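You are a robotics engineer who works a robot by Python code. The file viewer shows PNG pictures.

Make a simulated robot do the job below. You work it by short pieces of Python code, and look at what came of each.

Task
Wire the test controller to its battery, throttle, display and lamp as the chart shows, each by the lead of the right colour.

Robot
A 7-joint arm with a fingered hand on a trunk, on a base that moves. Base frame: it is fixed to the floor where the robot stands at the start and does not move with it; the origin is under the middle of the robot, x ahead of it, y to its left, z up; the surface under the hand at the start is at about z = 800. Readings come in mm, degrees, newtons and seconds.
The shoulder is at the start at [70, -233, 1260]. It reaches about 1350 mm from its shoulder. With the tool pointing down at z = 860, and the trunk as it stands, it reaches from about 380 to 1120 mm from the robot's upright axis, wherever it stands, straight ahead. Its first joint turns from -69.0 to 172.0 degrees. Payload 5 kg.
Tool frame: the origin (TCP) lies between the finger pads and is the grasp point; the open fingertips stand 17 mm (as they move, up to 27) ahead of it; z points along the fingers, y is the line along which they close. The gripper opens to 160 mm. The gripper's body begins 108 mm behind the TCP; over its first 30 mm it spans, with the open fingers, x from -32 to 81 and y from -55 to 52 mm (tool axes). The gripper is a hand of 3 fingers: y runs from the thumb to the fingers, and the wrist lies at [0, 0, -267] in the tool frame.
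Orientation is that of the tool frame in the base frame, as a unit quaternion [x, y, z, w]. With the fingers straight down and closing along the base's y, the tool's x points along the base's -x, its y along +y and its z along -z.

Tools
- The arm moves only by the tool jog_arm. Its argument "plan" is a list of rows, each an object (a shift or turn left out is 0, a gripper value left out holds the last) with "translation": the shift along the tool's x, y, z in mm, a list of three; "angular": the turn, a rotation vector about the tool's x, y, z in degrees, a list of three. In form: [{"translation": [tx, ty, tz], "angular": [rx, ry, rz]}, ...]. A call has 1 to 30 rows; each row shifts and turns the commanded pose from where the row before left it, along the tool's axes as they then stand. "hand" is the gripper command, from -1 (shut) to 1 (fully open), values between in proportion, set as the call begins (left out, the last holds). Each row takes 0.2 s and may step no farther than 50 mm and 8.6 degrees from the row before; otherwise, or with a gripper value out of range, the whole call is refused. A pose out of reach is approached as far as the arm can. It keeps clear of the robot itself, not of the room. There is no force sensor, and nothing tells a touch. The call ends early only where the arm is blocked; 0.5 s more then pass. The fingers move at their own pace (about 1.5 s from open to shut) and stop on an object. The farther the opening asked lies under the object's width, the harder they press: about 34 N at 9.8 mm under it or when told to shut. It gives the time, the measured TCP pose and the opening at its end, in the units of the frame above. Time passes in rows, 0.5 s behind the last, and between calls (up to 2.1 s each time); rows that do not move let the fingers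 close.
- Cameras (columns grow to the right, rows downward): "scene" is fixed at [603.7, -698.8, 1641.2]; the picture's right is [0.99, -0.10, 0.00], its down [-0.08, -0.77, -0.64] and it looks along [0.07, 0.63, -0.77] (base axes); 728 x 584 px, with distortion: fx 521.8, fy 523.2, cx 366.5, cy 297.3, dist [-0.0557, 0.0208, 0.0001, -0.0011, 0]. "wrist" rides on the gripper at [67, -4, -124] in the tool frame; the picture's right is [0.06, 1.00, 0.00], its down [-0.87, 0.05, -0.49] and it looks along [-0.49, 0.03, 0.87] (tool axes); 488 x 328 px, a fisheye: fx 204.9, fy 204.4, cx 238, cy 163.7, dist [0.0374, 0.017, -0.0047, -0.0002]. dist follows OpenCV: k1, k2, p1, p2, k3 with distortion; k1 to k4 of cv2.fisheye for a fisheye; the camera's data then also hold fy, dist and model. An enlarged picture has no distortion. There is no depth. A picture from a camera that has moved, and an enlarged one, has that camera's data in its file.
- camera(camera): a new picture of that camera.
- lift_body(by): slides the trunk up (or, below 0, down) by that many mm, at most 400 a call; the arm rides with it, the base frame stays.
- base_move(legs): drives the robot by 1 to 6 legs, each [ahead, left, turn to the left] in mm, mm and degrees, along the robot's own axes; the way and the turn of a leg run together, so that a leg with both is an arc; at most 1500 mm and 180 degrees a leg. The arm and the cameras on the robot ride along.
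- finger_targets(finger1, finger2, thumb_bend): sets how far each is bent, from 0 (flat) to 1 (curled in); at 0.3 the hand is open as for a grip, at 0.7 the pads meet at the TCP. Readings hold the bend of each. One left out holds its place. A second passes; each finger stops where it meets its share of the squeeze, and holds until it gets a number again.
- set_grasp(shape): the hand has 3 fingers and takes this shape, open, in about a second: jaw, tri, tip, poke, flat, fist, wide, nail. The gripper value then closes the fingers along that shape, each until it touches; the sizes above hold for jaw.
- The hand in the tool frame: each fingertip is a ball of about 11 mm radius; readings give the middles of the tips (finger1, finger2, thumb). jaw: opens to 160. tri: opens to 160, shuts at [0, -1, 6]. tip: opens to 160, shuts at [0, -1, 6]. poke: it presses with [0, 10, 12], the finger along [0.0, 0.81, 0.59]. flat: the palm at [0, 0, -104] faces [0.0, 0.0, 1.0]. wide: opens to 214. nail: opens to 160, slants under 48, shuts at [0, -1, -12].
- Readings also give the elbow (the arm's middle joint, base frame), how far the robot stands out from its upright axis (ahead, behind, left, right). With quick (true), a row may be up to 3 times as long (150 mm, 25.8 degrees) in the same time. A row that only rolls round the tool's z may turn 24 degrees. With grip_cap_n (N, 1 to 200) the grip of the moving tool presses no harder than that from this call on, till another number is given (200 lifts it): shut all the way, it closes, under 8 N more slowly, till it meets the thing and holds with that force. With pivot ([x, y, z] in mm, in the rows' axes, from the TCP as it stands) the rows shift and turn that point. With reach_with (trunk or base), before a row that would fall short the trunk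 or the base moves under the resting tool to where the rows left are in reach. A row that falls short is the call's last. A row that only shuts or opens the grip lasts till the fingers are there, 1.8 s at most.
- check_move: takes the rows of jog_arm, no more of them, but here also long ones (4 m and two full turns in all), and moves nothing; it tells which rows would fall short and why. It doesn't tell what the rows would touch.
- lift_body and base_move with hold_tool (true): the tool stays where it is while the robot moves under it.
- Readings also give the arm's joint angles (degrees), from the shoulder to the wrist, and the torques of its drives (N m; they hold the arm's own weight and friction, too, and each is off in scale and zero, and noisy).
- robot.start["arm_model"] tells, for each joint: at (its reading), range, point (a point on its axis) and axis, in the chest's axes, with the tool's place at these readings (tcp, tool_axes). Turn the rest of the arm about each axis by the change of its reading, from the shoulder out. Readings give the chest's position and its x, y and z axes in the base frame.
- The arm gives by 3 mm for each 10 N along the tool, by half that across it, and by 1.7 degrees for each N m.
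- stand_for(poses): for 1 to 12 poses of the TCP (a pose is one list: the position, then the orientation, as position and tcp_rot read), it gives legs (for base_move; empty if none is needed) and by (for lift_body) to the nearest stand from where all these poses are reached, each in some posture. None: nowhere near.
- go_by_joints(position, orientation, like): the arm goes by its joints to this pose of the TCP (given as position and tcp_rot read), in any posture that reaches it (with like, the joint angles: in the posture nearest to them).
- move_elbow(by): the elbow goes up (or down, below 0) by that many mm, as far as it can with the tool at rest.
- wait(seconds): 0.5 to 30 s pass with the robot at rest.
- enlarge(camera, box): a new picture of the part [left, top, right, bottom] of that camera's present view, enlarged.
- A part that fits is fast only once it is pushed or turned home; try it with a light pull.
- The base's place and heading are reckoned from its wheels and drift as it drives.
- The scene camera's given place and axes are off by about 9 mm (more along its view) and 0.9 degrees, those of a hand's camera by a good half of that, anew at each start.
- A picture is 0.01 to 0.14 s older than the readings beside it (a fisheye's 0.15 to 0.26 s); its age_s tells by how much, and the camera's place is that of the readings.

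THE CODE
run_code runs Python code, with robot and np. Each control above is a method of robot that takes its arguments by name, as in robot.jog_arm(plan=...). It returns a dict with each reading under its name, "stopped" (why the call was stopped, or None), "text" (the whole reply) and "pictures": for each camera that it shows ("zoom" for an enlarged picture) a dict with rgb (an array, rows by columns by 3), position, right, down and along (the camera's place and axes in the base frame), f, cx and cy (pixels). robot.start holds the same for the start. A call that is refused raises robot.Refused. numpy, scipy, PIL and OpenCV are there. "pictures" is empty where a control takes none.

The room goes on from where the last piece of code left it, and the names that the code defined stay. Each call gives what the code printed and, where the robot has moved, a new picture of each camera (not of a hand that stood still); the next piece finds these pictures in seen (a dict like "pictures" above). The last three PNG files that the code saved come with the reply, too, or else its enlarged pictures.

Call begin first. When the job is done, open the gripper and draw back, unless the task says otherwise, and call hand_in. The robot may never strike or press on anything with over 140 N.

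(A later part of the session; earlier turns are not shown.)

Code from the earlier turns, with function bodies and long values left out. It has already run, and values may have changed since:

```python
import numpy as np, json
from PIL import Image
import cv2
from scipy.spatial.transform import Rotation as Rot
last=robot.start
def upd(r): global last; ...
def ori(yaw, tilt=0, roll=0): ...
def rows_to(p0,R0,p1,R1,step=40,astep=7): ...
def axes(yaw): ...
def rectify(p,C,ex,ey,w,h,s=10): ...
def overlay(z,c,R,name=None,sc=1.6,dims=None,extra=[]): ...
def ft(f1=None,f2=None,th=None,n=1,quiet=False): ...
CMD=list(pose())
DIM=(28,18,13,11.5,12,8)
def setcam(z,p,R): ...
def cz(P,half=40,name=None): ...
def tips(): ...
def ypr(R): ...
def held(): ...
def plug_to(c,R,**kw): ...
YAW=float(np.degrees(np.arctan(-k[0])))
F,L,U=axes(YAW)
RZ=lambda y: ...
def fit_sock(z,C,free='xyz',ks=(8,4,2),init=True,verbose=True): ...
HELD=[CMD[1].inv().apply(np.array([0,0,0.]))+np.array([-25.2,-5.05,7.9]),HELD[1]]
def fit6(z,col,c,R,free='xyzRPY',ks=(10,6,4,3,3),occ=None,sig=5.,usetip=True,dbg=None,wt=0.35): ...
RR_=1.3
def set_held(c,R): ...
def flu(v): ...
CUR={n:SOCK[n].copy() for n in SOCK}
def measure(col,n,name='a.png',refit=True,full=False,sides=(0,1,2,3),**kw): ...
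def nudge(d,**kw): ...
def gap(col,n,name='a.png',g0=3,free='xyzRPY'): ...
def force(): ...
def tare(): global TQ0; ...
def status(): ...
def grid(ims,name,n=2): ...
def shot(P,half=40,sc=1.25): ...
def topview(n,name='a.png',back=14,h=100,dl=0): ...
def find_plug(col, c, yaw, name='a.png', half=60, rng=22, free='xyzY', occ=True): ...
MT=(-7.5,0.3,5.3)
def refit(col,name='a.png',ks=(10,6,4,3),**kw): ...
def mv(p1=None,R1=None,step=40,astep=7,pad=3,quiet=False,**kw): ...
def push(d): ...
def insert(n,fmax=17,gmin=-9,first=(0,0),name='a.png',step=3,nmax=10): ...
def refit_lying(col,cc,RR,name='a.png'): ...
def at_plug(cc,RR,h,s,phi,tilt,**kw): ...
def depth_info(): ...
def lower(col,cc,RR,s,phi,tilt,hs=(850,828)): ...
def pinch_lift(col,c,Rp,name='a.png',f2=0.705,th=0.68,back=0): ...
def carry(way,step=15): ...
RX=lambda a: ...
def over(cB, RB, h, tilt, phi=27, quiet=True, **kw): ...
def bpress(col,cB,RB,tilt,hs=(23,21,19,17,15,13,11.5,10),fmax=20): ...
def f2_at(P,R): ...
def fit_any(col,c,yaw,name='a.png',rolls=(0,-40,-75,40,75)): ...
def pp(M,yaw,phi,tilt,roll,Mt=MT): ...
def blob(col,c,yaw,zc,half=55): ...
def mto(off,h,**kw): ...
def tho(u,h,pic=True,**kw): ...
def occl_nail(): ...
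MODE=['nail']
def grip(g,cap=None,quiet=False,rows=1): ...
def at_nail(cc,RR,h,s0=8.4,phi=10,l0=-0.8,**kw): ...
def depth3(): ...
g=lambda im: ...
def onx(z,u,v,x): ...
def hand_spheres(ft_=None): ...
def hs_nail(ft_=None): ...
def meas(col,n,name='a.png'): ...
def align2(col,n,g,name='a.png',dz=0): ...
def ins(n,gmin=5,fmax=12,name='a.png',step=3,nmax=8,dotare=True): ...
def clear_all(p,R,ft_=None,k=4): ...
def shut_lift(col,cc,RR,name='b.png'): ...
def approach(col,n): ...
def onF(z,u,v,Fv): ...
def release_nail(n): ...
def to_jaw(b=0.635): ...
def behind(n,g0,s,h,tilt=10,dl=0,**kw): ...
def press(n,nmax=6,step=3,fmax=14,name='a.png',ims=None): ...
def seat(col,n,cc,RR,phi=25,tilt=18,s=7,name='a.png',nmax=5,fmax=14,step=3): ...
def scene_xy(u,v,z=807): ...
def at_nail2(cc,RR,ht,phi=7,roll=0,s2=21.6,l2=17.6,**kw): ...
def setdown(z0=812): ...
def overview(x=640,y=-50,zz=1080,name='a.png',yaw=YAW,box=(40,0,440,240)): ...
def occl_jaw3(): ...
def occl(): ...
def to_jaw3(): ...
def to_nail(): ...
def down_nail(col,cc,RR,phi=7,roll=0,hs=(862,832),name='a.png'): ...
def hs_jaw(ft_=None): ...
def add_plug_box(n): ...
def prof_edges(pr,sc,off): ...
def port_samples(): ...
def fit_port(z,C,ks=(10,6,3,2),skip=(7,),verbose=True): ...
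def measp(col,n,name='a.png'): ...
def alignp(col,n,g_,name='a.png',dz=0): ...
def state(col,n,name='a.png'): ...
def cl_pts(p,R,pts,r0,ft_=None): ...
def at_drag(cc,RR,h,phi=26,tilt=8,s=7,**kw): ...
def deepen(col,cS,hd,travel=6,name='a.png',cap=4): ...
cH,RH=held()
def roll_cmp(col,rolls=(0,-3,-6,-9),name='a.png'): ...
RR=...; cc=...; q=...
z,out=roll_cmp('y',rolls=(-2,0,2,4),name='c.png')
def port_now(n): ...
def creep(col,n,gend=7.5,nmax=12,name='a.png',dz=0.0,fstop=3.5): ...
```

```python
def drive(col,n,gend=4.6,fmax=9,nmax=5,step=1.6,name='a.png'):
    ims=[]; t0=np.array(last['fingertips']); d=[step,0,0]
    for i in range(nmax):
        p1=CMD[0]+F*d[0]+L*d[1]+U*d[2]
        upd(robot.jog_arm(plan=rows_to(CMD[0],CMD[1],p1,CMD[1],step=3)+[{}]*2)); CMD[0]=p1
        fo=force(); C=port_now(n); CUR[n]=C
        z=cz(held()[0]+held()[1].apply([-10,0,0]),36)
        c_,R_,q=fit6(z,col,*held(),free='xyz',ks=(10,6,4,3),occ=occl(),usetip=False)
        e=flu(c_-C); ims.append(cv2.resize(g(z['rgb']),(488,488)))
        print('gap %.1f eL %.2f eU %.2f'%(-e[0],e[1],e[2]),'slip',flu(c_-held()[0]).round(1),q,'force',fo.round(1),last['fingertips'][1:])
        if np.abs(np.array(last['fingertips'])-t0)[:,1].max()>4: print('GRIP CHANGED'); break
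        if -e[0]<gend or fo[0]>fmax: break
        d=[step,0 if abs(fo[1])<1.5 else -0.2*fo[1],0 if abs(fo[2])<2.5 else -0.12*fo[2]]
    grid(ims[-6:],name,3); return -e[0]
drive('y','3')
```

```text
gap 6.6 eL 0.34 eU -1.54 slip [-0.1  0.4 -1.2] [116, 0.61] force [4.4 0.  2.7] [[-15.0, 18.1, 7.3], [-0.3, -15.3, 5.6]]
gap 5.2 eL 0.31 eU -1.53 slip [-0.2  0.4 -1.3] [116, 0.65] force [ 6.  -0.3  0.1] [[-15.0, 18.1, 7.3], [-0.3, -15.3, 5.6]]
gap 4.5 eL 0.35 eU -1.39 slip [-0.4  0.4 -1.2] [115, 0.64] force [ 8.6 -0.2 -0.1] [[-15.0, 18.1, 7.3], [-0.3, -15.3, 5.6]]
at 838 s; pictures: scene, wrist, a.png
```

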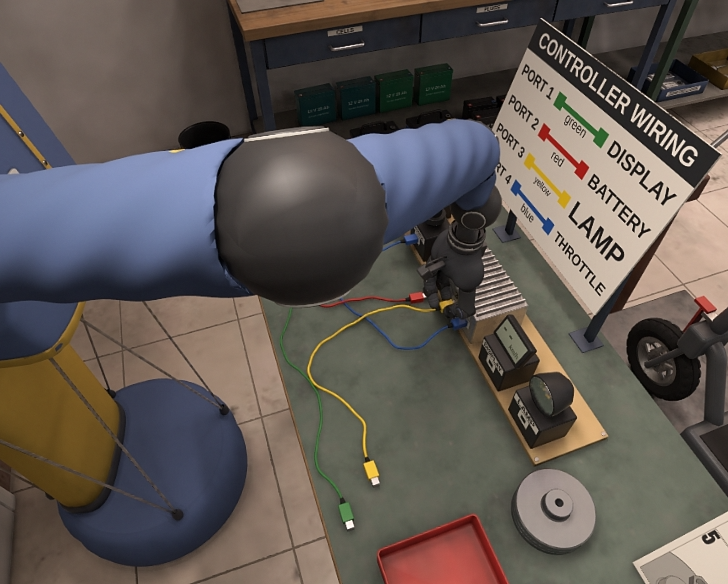

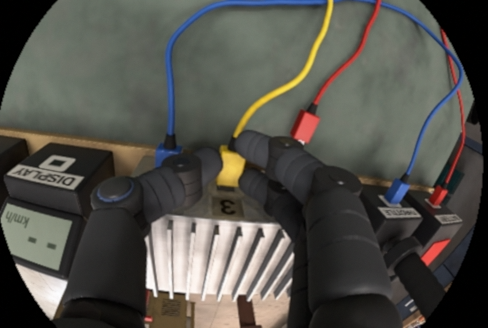

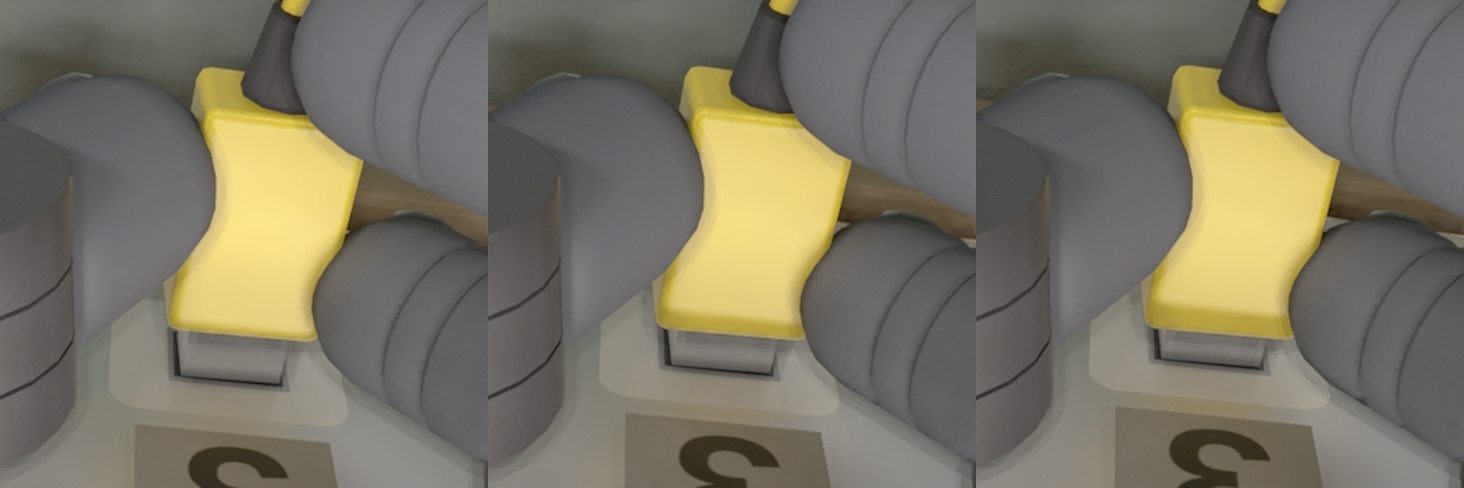

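```python
def release3(n,fo=None):
    fo=force() if fo is None else fo
    push([-min(3.5,0.36*fo[0]),0,0])
    t=np.array(last['fingertips']); off=(t[1,1]+t[2,1])/2+0.5
    mv(CMD[0]+L*off,quiet=True,hand=-0.765); print(last['fingertips'],force().round(1))
    im=shot(CUR[n]-F*12,sc=1.0)
    nudge([-2,0.5,8],step=4,quiet=True); nudge([-8,0,22],step=10,quiet=True); nudge([-25,0,20],step=20,quiet=True)
    return im
im=release3('3'); Image.fromarray(im).save('b.png')
upd(robot.jog_arm(plan=[{}],grip_cap_n=200)); MODE[0]='jaw'
ft(0.0,0.63,0.645,n=3)
def seat_pose(M,phi,tilt,roll): return pp(M,YAW,phi,tilt,-roll,MT)
for phi,tilt,roll in [(25,15,0),(25,15,5),(23,18,0),(23,18,5)]:
    for tag,M,ftp in [('hover',CUR['3']-F*(4.5+24)+U*16,None),('open',CUR['3']-F*(4.5+21)+U*2,None),('home',CUR['3']-F*19+U*2,[last['fingertips'][0],[-15,13,5],[0,-19,5]])]:
        print(phi,tilt,roll,tag,clear_all(*seat_pose(M,phi,tilt,roll),ftp,k=3))
```

```text
err FLU [ 2.05  2.16 -1.19] force FLU [-1.4  0.8  1.8] tips [[-15.0, 18.1, 7.3], [0.2, -15.9, 5.4]]
[[14.7, 19.9, 5.8], [-15.2, 20.0, 6.0], [-0.4, -21.9, 4.9]] [0.  0.2 0.2]
(0.0, 0.63, 0.645) [0.0, 0.63, 0.64] [[14.8, 126.8, -15.6], [-15.0, 25.0, 6.2], [-0.1, -24.1, 5.0]] 136.7
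25 15 0 hover [(4.7, 0, 10), (12.4, 0, 0), (12.4, 1, 0)]
25 15 0 open [(-1.6, 0, 10), (0.3, 1, 10), (9.4, 0, 0)]
25 15 0 home [(2.1, 1, 10), (3.0, 0, 10), (5.0, 2, 0)]
25 15 5 hover [(6.6, 0, 10), (12.4, 0, 0), (12.4, 1, 0)]
25 15 5 open [(-1.3, 0, 10), (3.2, 1, 10), (9.4, 0, 0)]
25 15 5 home [(3.2, 0, 10), (4.7, 1, 10), (5.0, 2, 0)]
23 18 0 hover [(4.6, 0, 10), (13.4, 0, 0), (13.5, 1, 10)]
23 18 0 open [(-1.7, 0, 10), (-0.0, 1, 10), (10.4, 0, 0)]
23 18 0 home [(1.9, 1, 10), (3.0, 0, 10), (5.3, 10, 0)]
23 18 5 hover [(6.5, 0, 10), (13.4, 0, 0), (14.2, 1, 0)]
23 18 5 open [(-1.4, 0, 10), (2.9, 1, 10), (10.4, 0, 0)]
23 18 5 home [(3.1, 0, 10), (4.4, 1, 10), (5.3, 10, 0)]
at 849 s; pictures: scene, wrist, b.png
```

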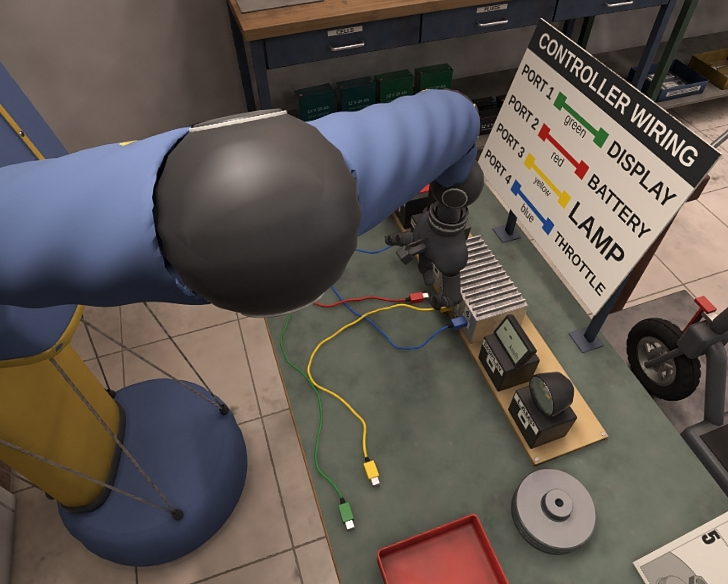

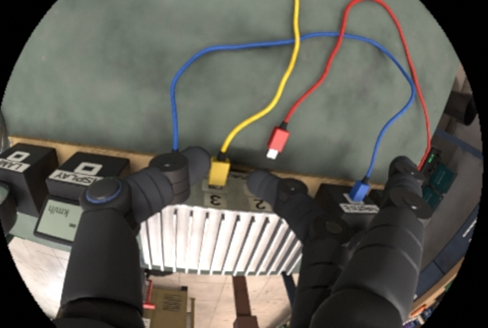

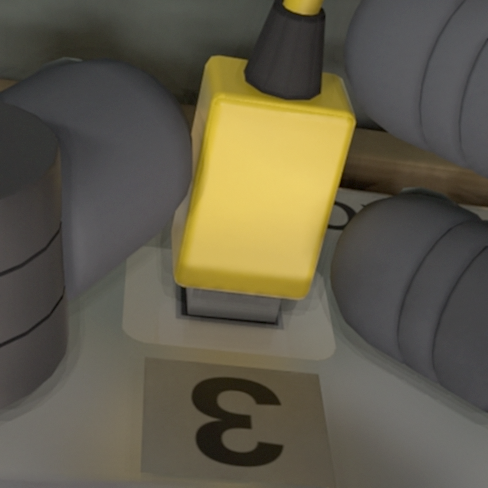

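```python
def seat2(col,n,g0,phi=25,tilt=16,roll=4,s=7.5,name='a.png',nmax=6,fmax=14,step=3,tho_=0.66,go=True):
    ft(None,0.63,tho_,quiet=True)
    p,R=seat_pose(CUR[n]-F*(g0+28-s+4)+U*22,phi,tilt,roll); mv(p,R,step=10,astep=4,quiet=True)
    p,R=seat_pose(CUR[n]-F*(g0+28-s)+U*15,phi,tilt,roll); mv(p,R,step=6,quiet=True)
    cc,RR,z=gap(col,n,'b.png',g0=g0)
    M=cc+RR.apply([s-28,0,0]); tare()
    p,R=seat_pose(M+U*2.0,phi,tilt,roll); print(clear_all(p,R,k=2)); mv(p,R,step=5,quiet=True); status()
    ft(None,0.66,None,quiet=True); ft(None,0.78,0.675,quiet=True); upd(robot.wait(seconds=0.7)); status()
    ims=[shot(CUR[n]-F*10,sc=1.0)]; d=[step,0,0]; tot=0
    for i in range(nmax):
        push(d); tot+=d[0]; fo=force(); ims.append(shot(CUR[n]-F*10,sc=1.0))
        if (fo[0]>fmax and tot>g0+5) or fo[0]>18 or last['stopped'] or tot>g0+9.5 or last['fingertips'][1][1]<6: break
        d=[step if tot<g0+3 else 2,0 if abs(fo[1])<2 else -0.25*fo[1],0 if abs(fo[2])<3 else -0.15*fo[2]]
    print('travel',tot,clear_all(*CMD,k=2))
    push([-min(6,0.42*fo[0]),0,0]); ft(None,0.62,tho_,n=2,quiet=True); status()
    nudge([-2,0,8],step=4,quiet=True); nudge([-5,0,10],step=6,quiet=True); ims.append(shot(CUR[n]-F*10,sc=1.0))
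    grid(ims[-6:],name,3)
seat2('y','3',4.5)
```

```text
plug [-6.56  1.26 -2.37] [-1.52  0.05 -2.62] [235, 0.16]
[(3.2, 1, 10), (4.2, 0, 10)]
   err FLU [ 2.34  1.45 -0.66] force FLU [0.2 0.2 0.9] tips [[-15.0, 25.0, 6.2], [0.3, -19.6, 5.3]]
   err FLU [ 2.44  1.43 -0.76] force FLU [ 0.2 -0.5  1.5] tips [[-14.9, 12.5, 4.1], [-0.5, -18.9, 6.7]]
   err FLU [-0.49  3.06 -0.76] force FLU [5.7 0.7 0.8] tips [[-14.3, 13.3, 4.1], [0.0, -17.6, 5.1]]
   err FLU [-2.31  3.7  -2.16] force FLU [ 8.1 -2.9  1.7] tips [[-15.5, 8.8, 2.1], [-0.5, -22.2, 5.5]]
   err FLU [-2.41  1.79 -2.06] force FLU [9.3 1.  0.7] tips [[-14.7, 11.9, 3.0], [0.0, -17.9, 6.5]]
   err FLU [-1.75  2.61 -1.76] force FLU [10.   2.1 -1.7] tips [[-14.7, 11.9, 3.0], [0.0, -17.9, 6.5]]
   err FLU [-2.1   1.01 -0.66] force FLU [14.2  1.7 -0.7] tips [[-14.4, 12.9, 2.6], [-0.5, -17.5, 6.1]]
travel 13 [(0.1, 0, 0), (0.6, 1, 0)]
   err FLU [ 3.43  3.06 -0.66] force FLU [ 0.3  1.6 -0.9] tips [[-14.5, 11.7, 2.2], [0.6, -18.2, 5.9]]
   err FLU [ 1.63  1.94 -2.36] force FLU [-1.1  1.4  1.4] tips [[-15.1, 28.1, 5.6], [-0.5, -19.5, 4.8]]
at 868 s; pictures: scene, wrist, b.png, a.png
```

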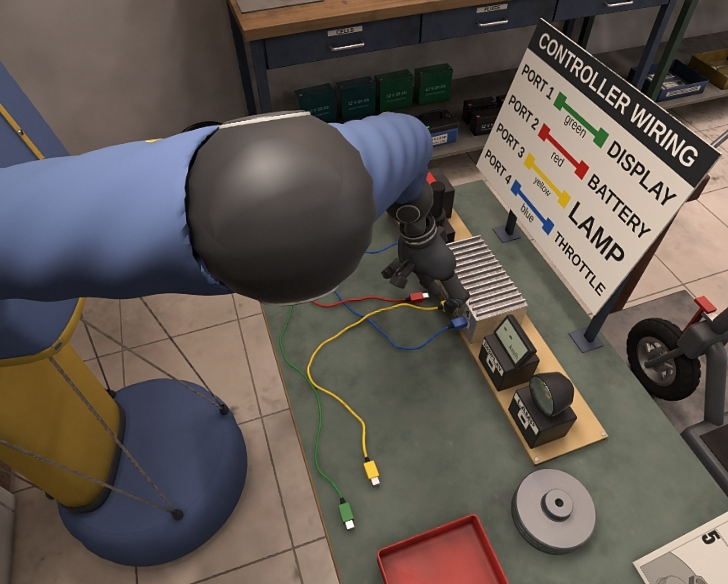

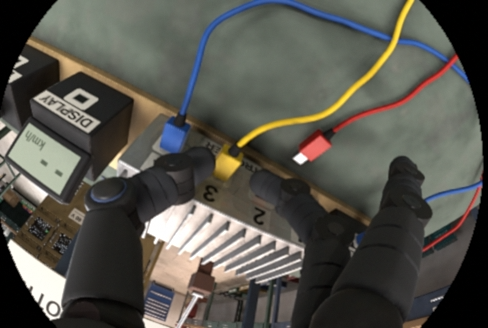

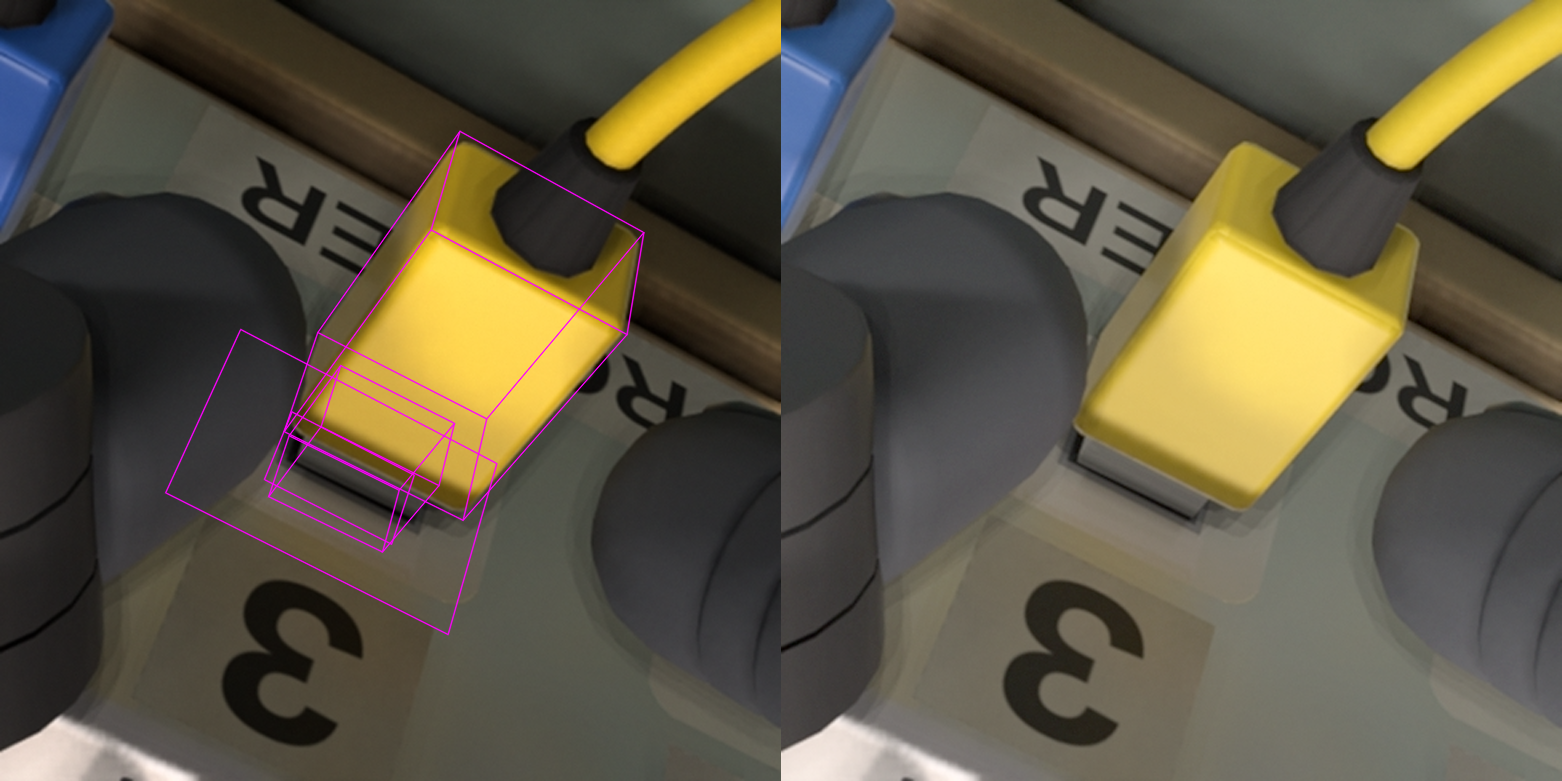

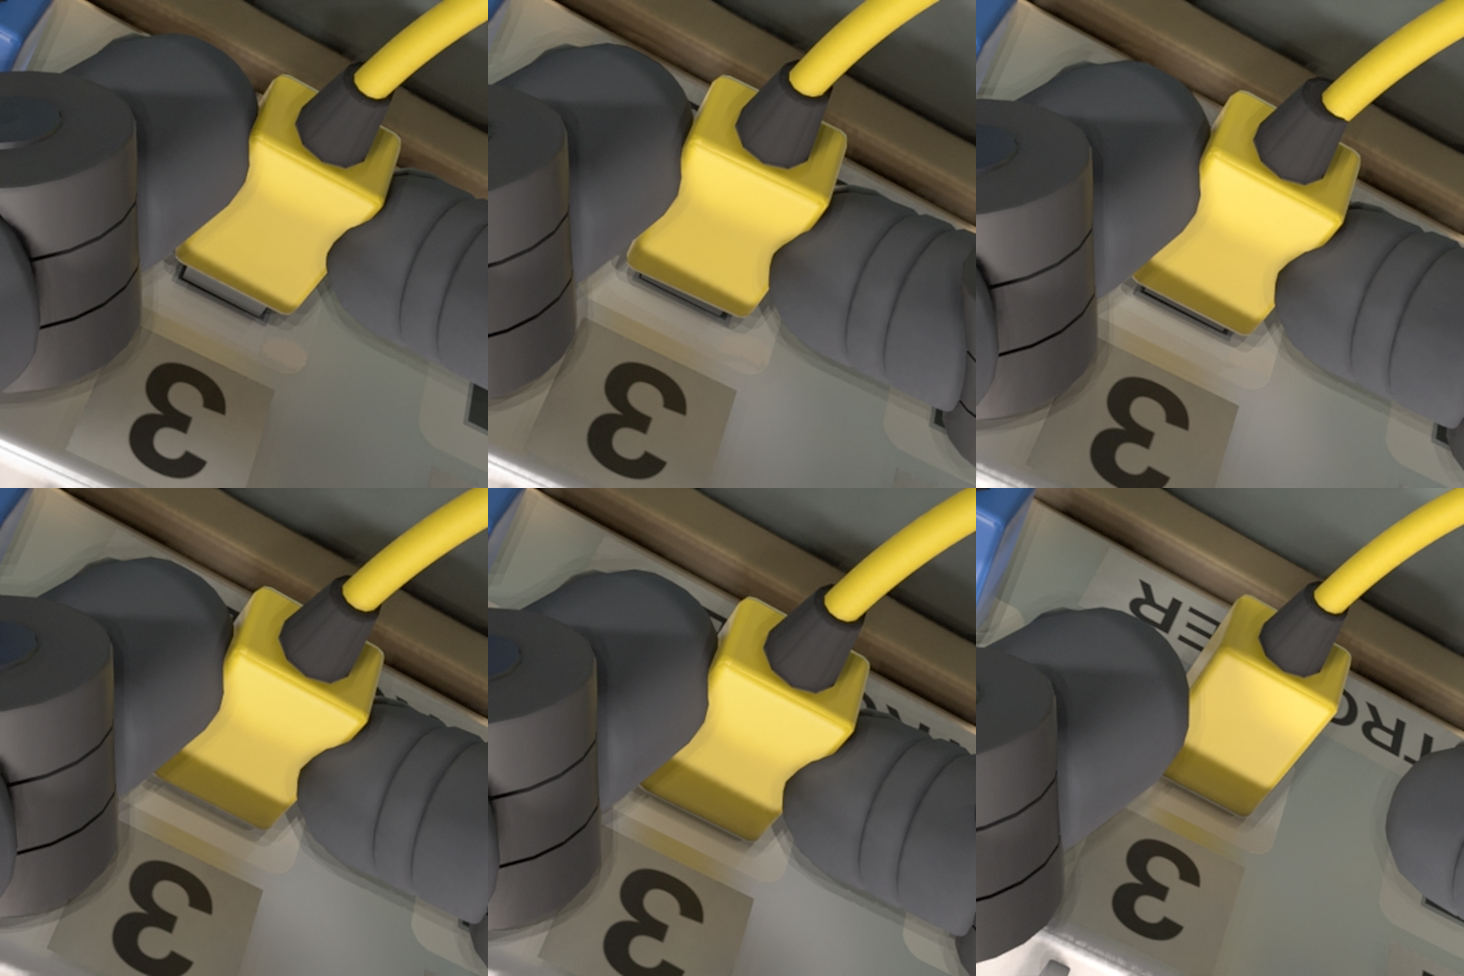

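```python
add_plug_box('3')
def top2(n,name='a.png',h=100,dl=0,w=110):
    nudge([-25,0,35],step=15,quiet=True)
    mv(CUR[n]-F*40+U*h+L*dl,ori(YAW,0),quiet=True)
    z,im=topview(n,None,back=12,h=h,dl=dl)
    z=cz(CUR[n]-F*10+L*dl,max(40,int(w*0.52)))
    im=rectify(z,CUR[n]-F*12+U*6+L*dl,-L,-F,w,50,12); Image.fromarray(g(im)).save(name)
top2('3',dl=-23,w=100)
```

```text
at 873 s; pictures: scene, wrist, a.png
```

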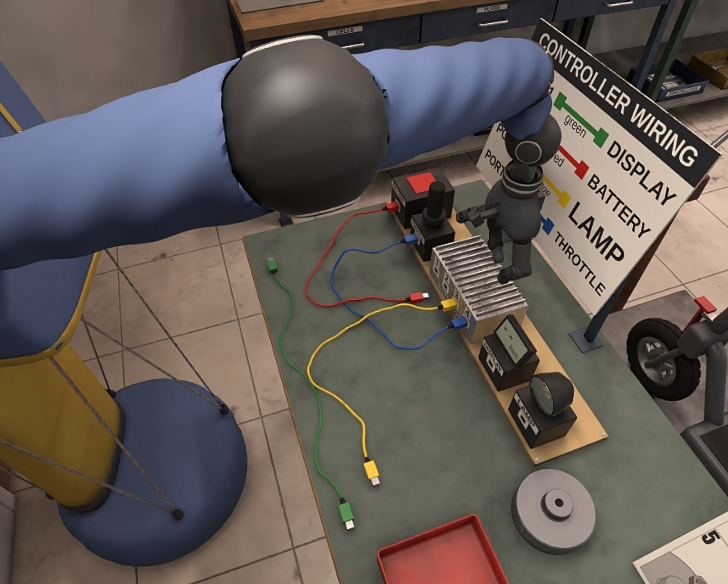

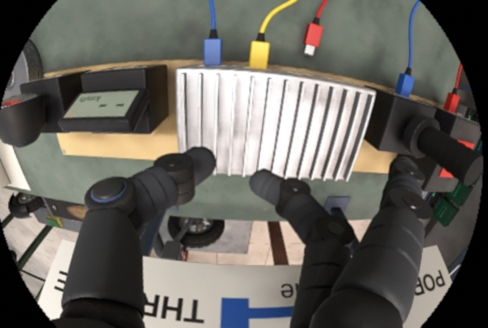

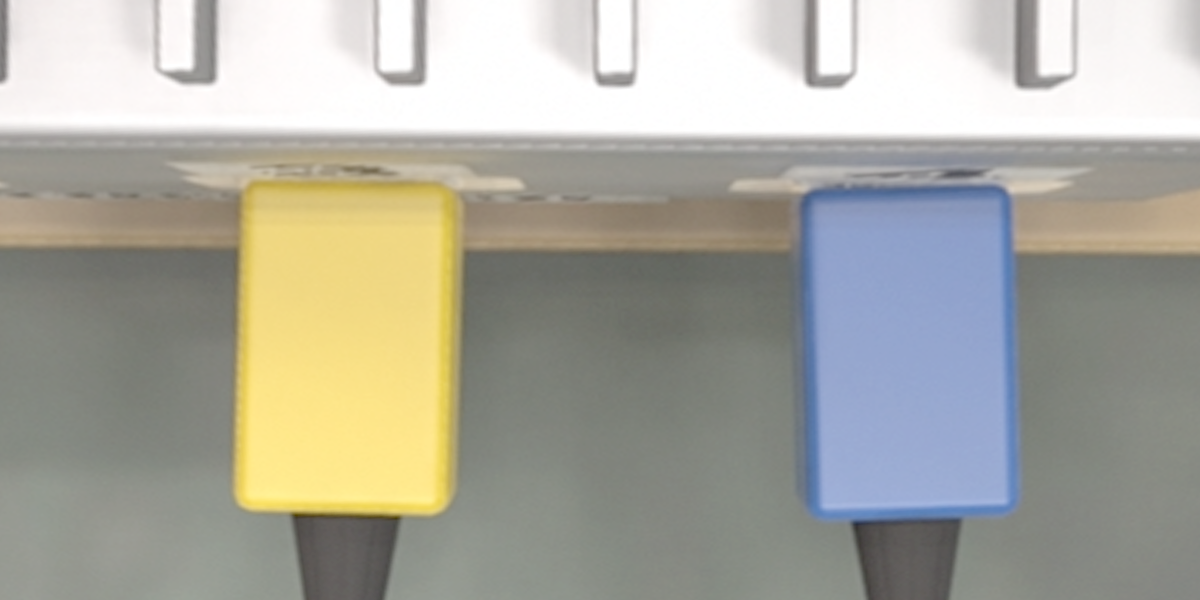

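```python
mv(CUR['3']-F*90+U*110,ori(YAW,0),quiet=True)
to_jaw3()
def plan_view(cx,cy,w=300,h=260,sc=3.5,name='a.png',zz=803):
    wv=setcam(robot.camera(camera='wrist')['pictures']['wrist'],*CMD)
    im=rectify(wv,np.array([cx,cy,zz]),np.array([0,-1.,0]),np.array([-1.,0,0]),w,h,sc); im=np.ascontiguousarray((255*(im/255.)**0.8).astype(np.uint8))
    for x in range(int(cx-h/2)//50*50+50,int(cx+h/2),50):
        v=int((cx-x+h/2)*sc); cv2.line(im,(0,v),(im.shape[1],v),(255,255,255),1); cv2.putText(im,'x%d'%x,(2,v-3),0,0.5,(255,255,255),1)
    for y in range(int(cy-w/2)//50*50+50,int(cy+w/2),50):
        u=int((cy-y+w/2)*sc); cv2.line(im,(u,0),(u,im.shape[0]),(255,255,255),1); cv2.putText(im,'y%d'%y,(u+2,im.shape[0]-5),0,0.5,(255,255,255),1)
    Image.fromarray(im).save(name); return wv
mv(np.array([740,-40,975.]),ori(YAW,0),quiet=True)
wv=plan_view(690,-30,360,260)
```

```text
at 879 s; pictures: scene, wrist, a.png
```

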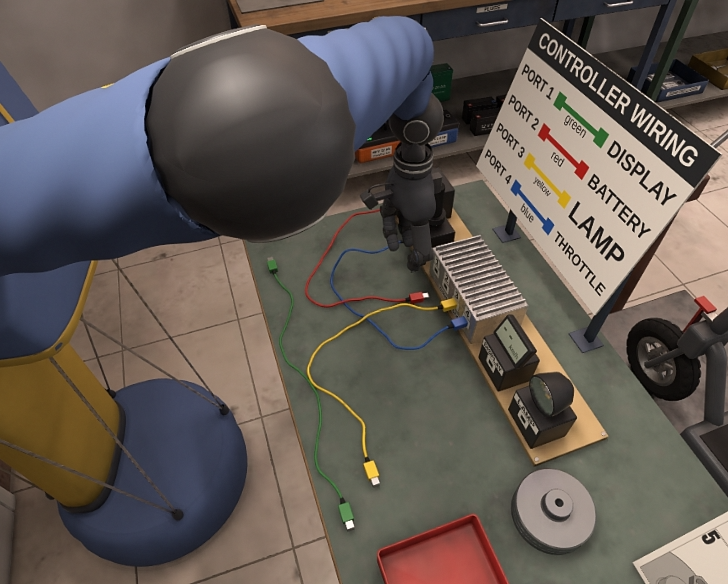

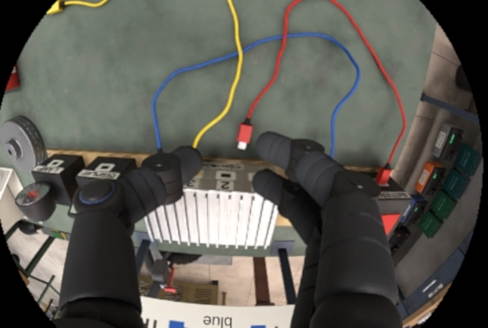

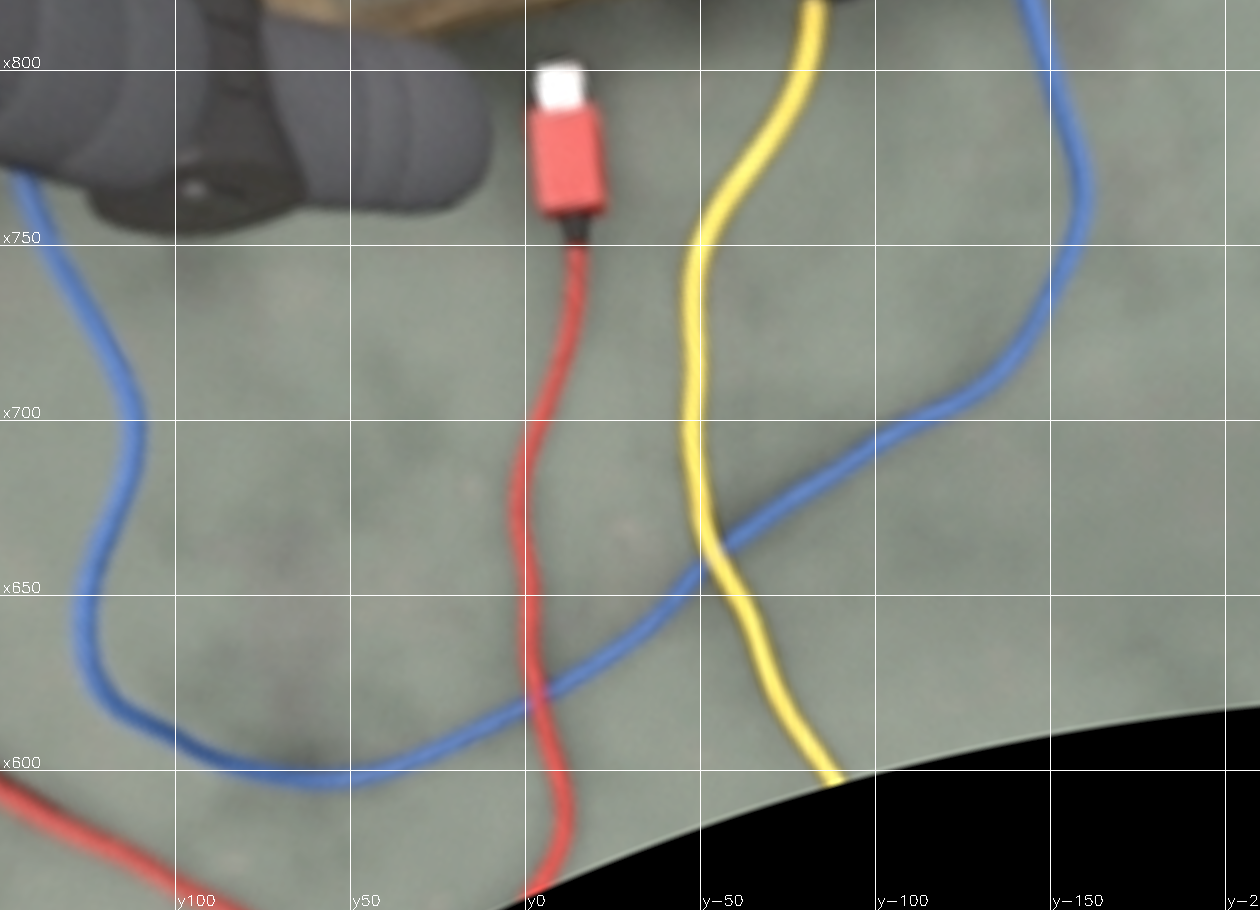

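```python
to_nail()
c0=scene_xy(373,478); print(c0)
mv(np.array([680,-200,950.]),ori(-30,0),quiet=True)
mv(np.array([c0[0]-4,c0[1]+18,900]),ori(-68,0))
cc,RR=find_plug('y',c0-axes(-77)[0]*14,-77,'a.png')
```

```text
[ 638.85 -379.09  807.  ]
cmd [ 634.85 -361.09  900.  ] err [ 2.95  0.59 -1.  ] [-0.03  0.16  0.59] q [113.7, 56.5, -121.4, 120.4, -73.9, 5.3, 128.6]
coarse [ 640.23 -378.25  806.7 ] -77.0 29.7 19.2
plug [ 640.29 -378.61  806.7 ] -77.0 [250, 0.33] | free [ 640.21 -378.32  807.48] [-76.92   0.     0.  ] [250, 0.19]
at 887 s; pictures: scene, wrist, a.png
```

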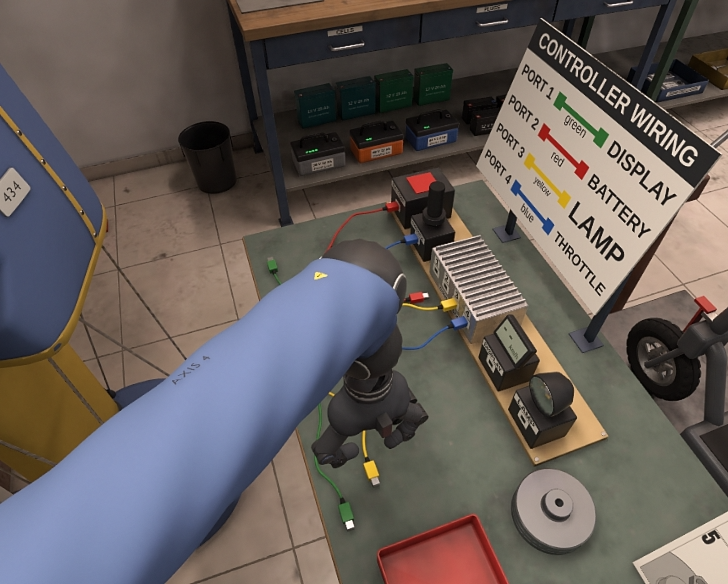

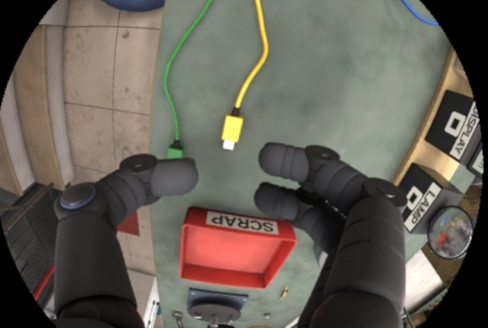

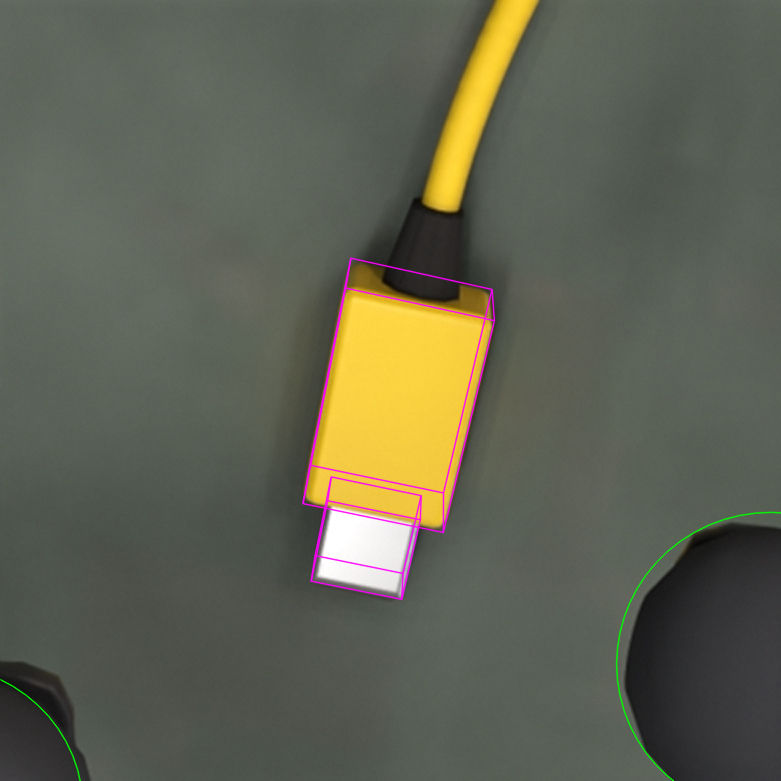

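```python
print(last['elbow'] if 'elbow' in last else [k for k in last])
cc,RR=down_nail('y',cc,RR,roll=0,name='b.png')
t=RR.inv().apply(tips()-cc)
assert abs(t[1,0]+28-20.5)<2.5 and abs(t[1,1]+t[2,1])<4
shut_lift('y',cc,RR,'a.png')
```

```text
[385.4, -682.7, 1378.4]
plug [ 641.17 -377.3   809.04] [-76.66   2.59  -0.05] [248, 0.18]
plug [ 640.52 -376.98  810.04] [-76.49   1.66  -0.07] [249, 0.1]
plug [ 640.02 -377.64  809.56] [-76.84   0.73  -0.1 ] [252, 0.1]
plug [ 639.98 -377.32  810.33] [-76.71   0.51  -0.1 ] [253, 0.08]
814.0 800.7 [ 0.  -0.1 -2.1]
813.0 800.5 [ 0.2 -0.5  0.3]
812.0 798.9 [-0.3 -0.2 -3.4]
plug [ 640.33 -377.16  809.92] [-76.59   0.43  -0.1 ] [252, 0.08]
tips s [-9.1 20.8 11.8] lat [ 23.7  26.3 -24. ] below top [4.6 4.8 3.1]
grip -1 [[15.0, 15.1, -11.8], [-15.0, 17.2, -11.5], [-0.3, -18.9, -13.1]] 12.6
[[15.0, 15.1, -11.8], [-14.7, 16.2, -12.1], [-0.4, -18.6, -14.1]] [ 0.2 -0.2 -1.2]
plug [ 640.67 -376.62  811.43] [-77.56   3.11  -0.01] [127, 0.21]
grip -1 [[14.9, 13.9, -12.4], [-14.7, 16.2, -12.1], [-0.1, -18.2, -14.7]] 10.9
[[14.9, 13.9, -12.4], [-14.7, 16.2, -12.1], [-0.1, -18.2, -14.7]]
plug [ 641.14 -376.42  835.43] [-76.68   3.11   0.03] [122, 0.32] in tool [-18.77  -2.05 -11.03]
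plug [ 641.2  -377.18  834.87] [-77.15   0.83  -1.15] [163, 0.19, 0.09, 0.0, 0.18] in tool [-19.49  -2.25 -10.47]
   f1/f2/th: s [-8.2 20.8 10.8] lat [ 11.5  17.6 -18.4] below top [4.9 4.6 2.9] plug ypr [-77.15   0.83  -1.15] hand ypr [-69.71   0.     0.  ]
at 902 s; pictures: scene, wrist, b.png, a.png
```

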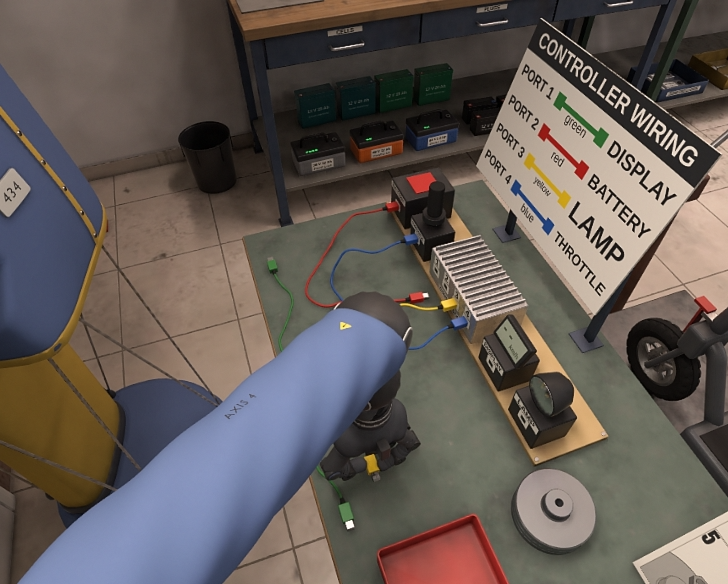

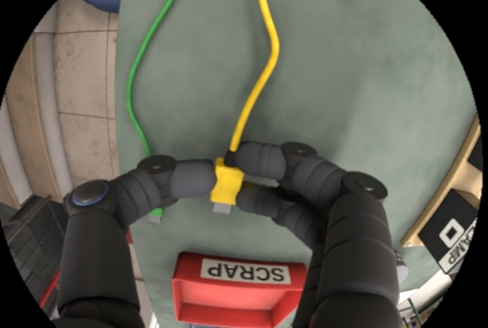

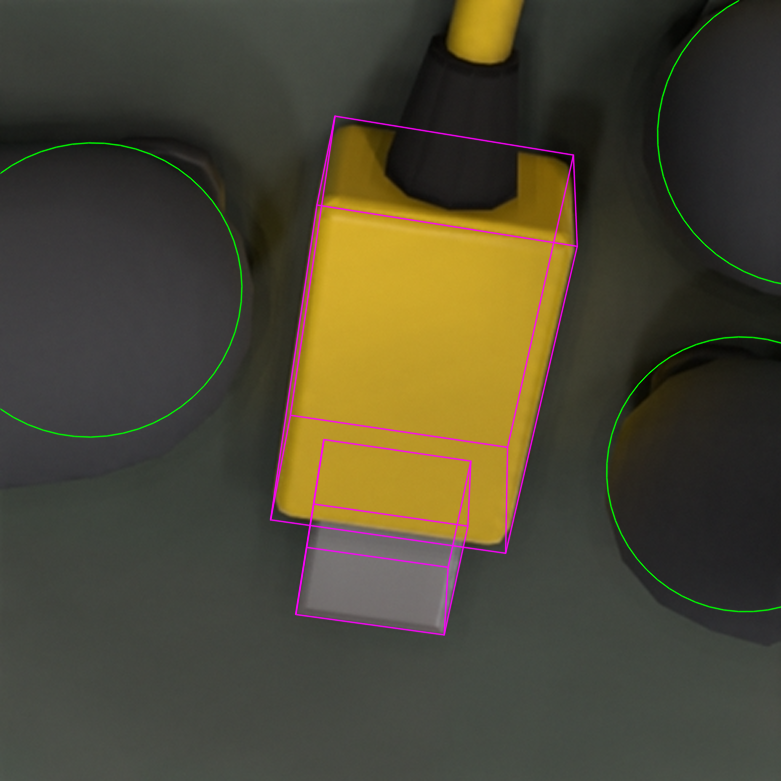

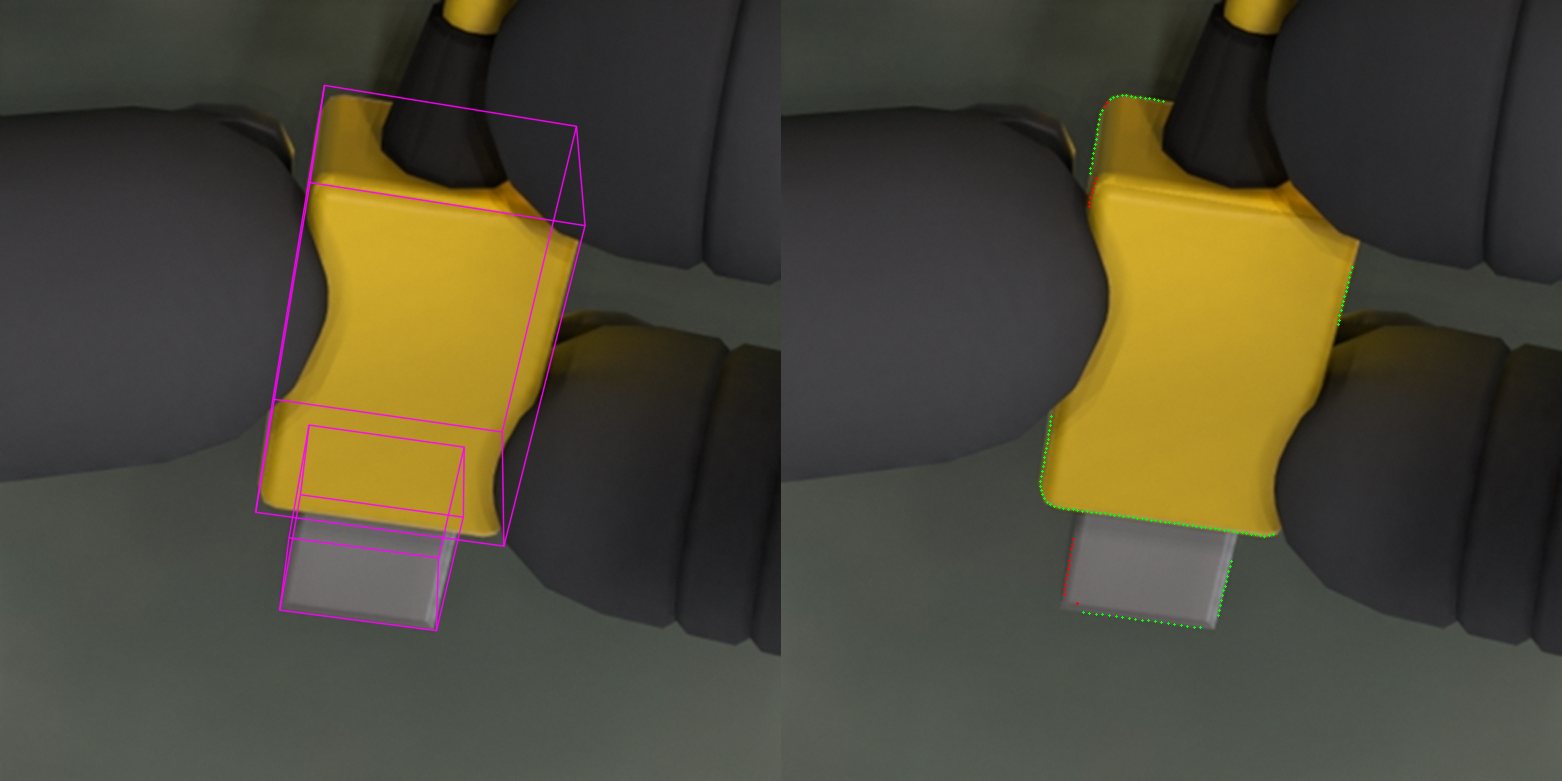

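```python
carry([(np.array([662,-385,852.]),-60),(np.array([740,-376,855.]),-30),(np.array([808,-350,855.]),0),(CUR['L']-F*50,YAW)],step=13)
C=measure('y','L','a.png',refit=False,full=True); print(flu(C))
refit('y','b.png'); depth3()
for gp in (10,5):
    R=RZ(YAW)*HELD[1].inv(); print(gp,clear_all(CUR['L']-F*gp-R.apply(HELD[0]),R,k=5))
```

```text
at [ 848.92 -336.42  852.8 ] [106.7, 41.0, -124.8, 91.9, -64.4, 11.9, 29.0] err [ 1.81  2.94 -2.34] [[-14.7, 16.2, -12.1], [-0.1, -18.2, -14.7]]
sock [ 893.99 -323.78  856.34] [(29, -0.1), (29, -0.08), (41, 0.03), (41, 0.08), (15, 0.94), (15, 1.1), (23, 1.72), (23, 0.25)]
front-socket FLU [-46.76  -2.01  -3.54] nose [-33.76  -2.01  -3.54] ypr [ 0.  0. -0.]
[ 796.45 -519.35  856.34]
plug [ 849.02 -336.53  852.8 ] [12.9  0.   0. ] [120, 0.31] in tool [-19.55  -2.39 -10.48]
plug [ 849.68 -336.4   852.27] [12.48 -1.92 -0.9 ] [164, 0.26, 0.08, 0.24, 0.06] in tool [-20.2   -2.51  -9.93]
   f1/f2/th: s [-9.  20.  10.4] lat [ 11.2  17.7 -18.5] below top [2.9 3.5 2.1] plug ypr [12.48 -1.92 -0.9 ] hand ypr [20.62 -0.97  1.03]
10 [(9.8, 13, 7), (10.6, 14, 7), (12.1, 15, 7), (13.1, 19, 8), (14.0, 2, 7)]
5 [(4.8, 13, 7), (5.6, 14, 7), (7.5, 15, 7), (9.1, 2, 7), (10.3, 19, 8)]
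at 912 s; pictures: scene, wrist, a.png, b.png
```

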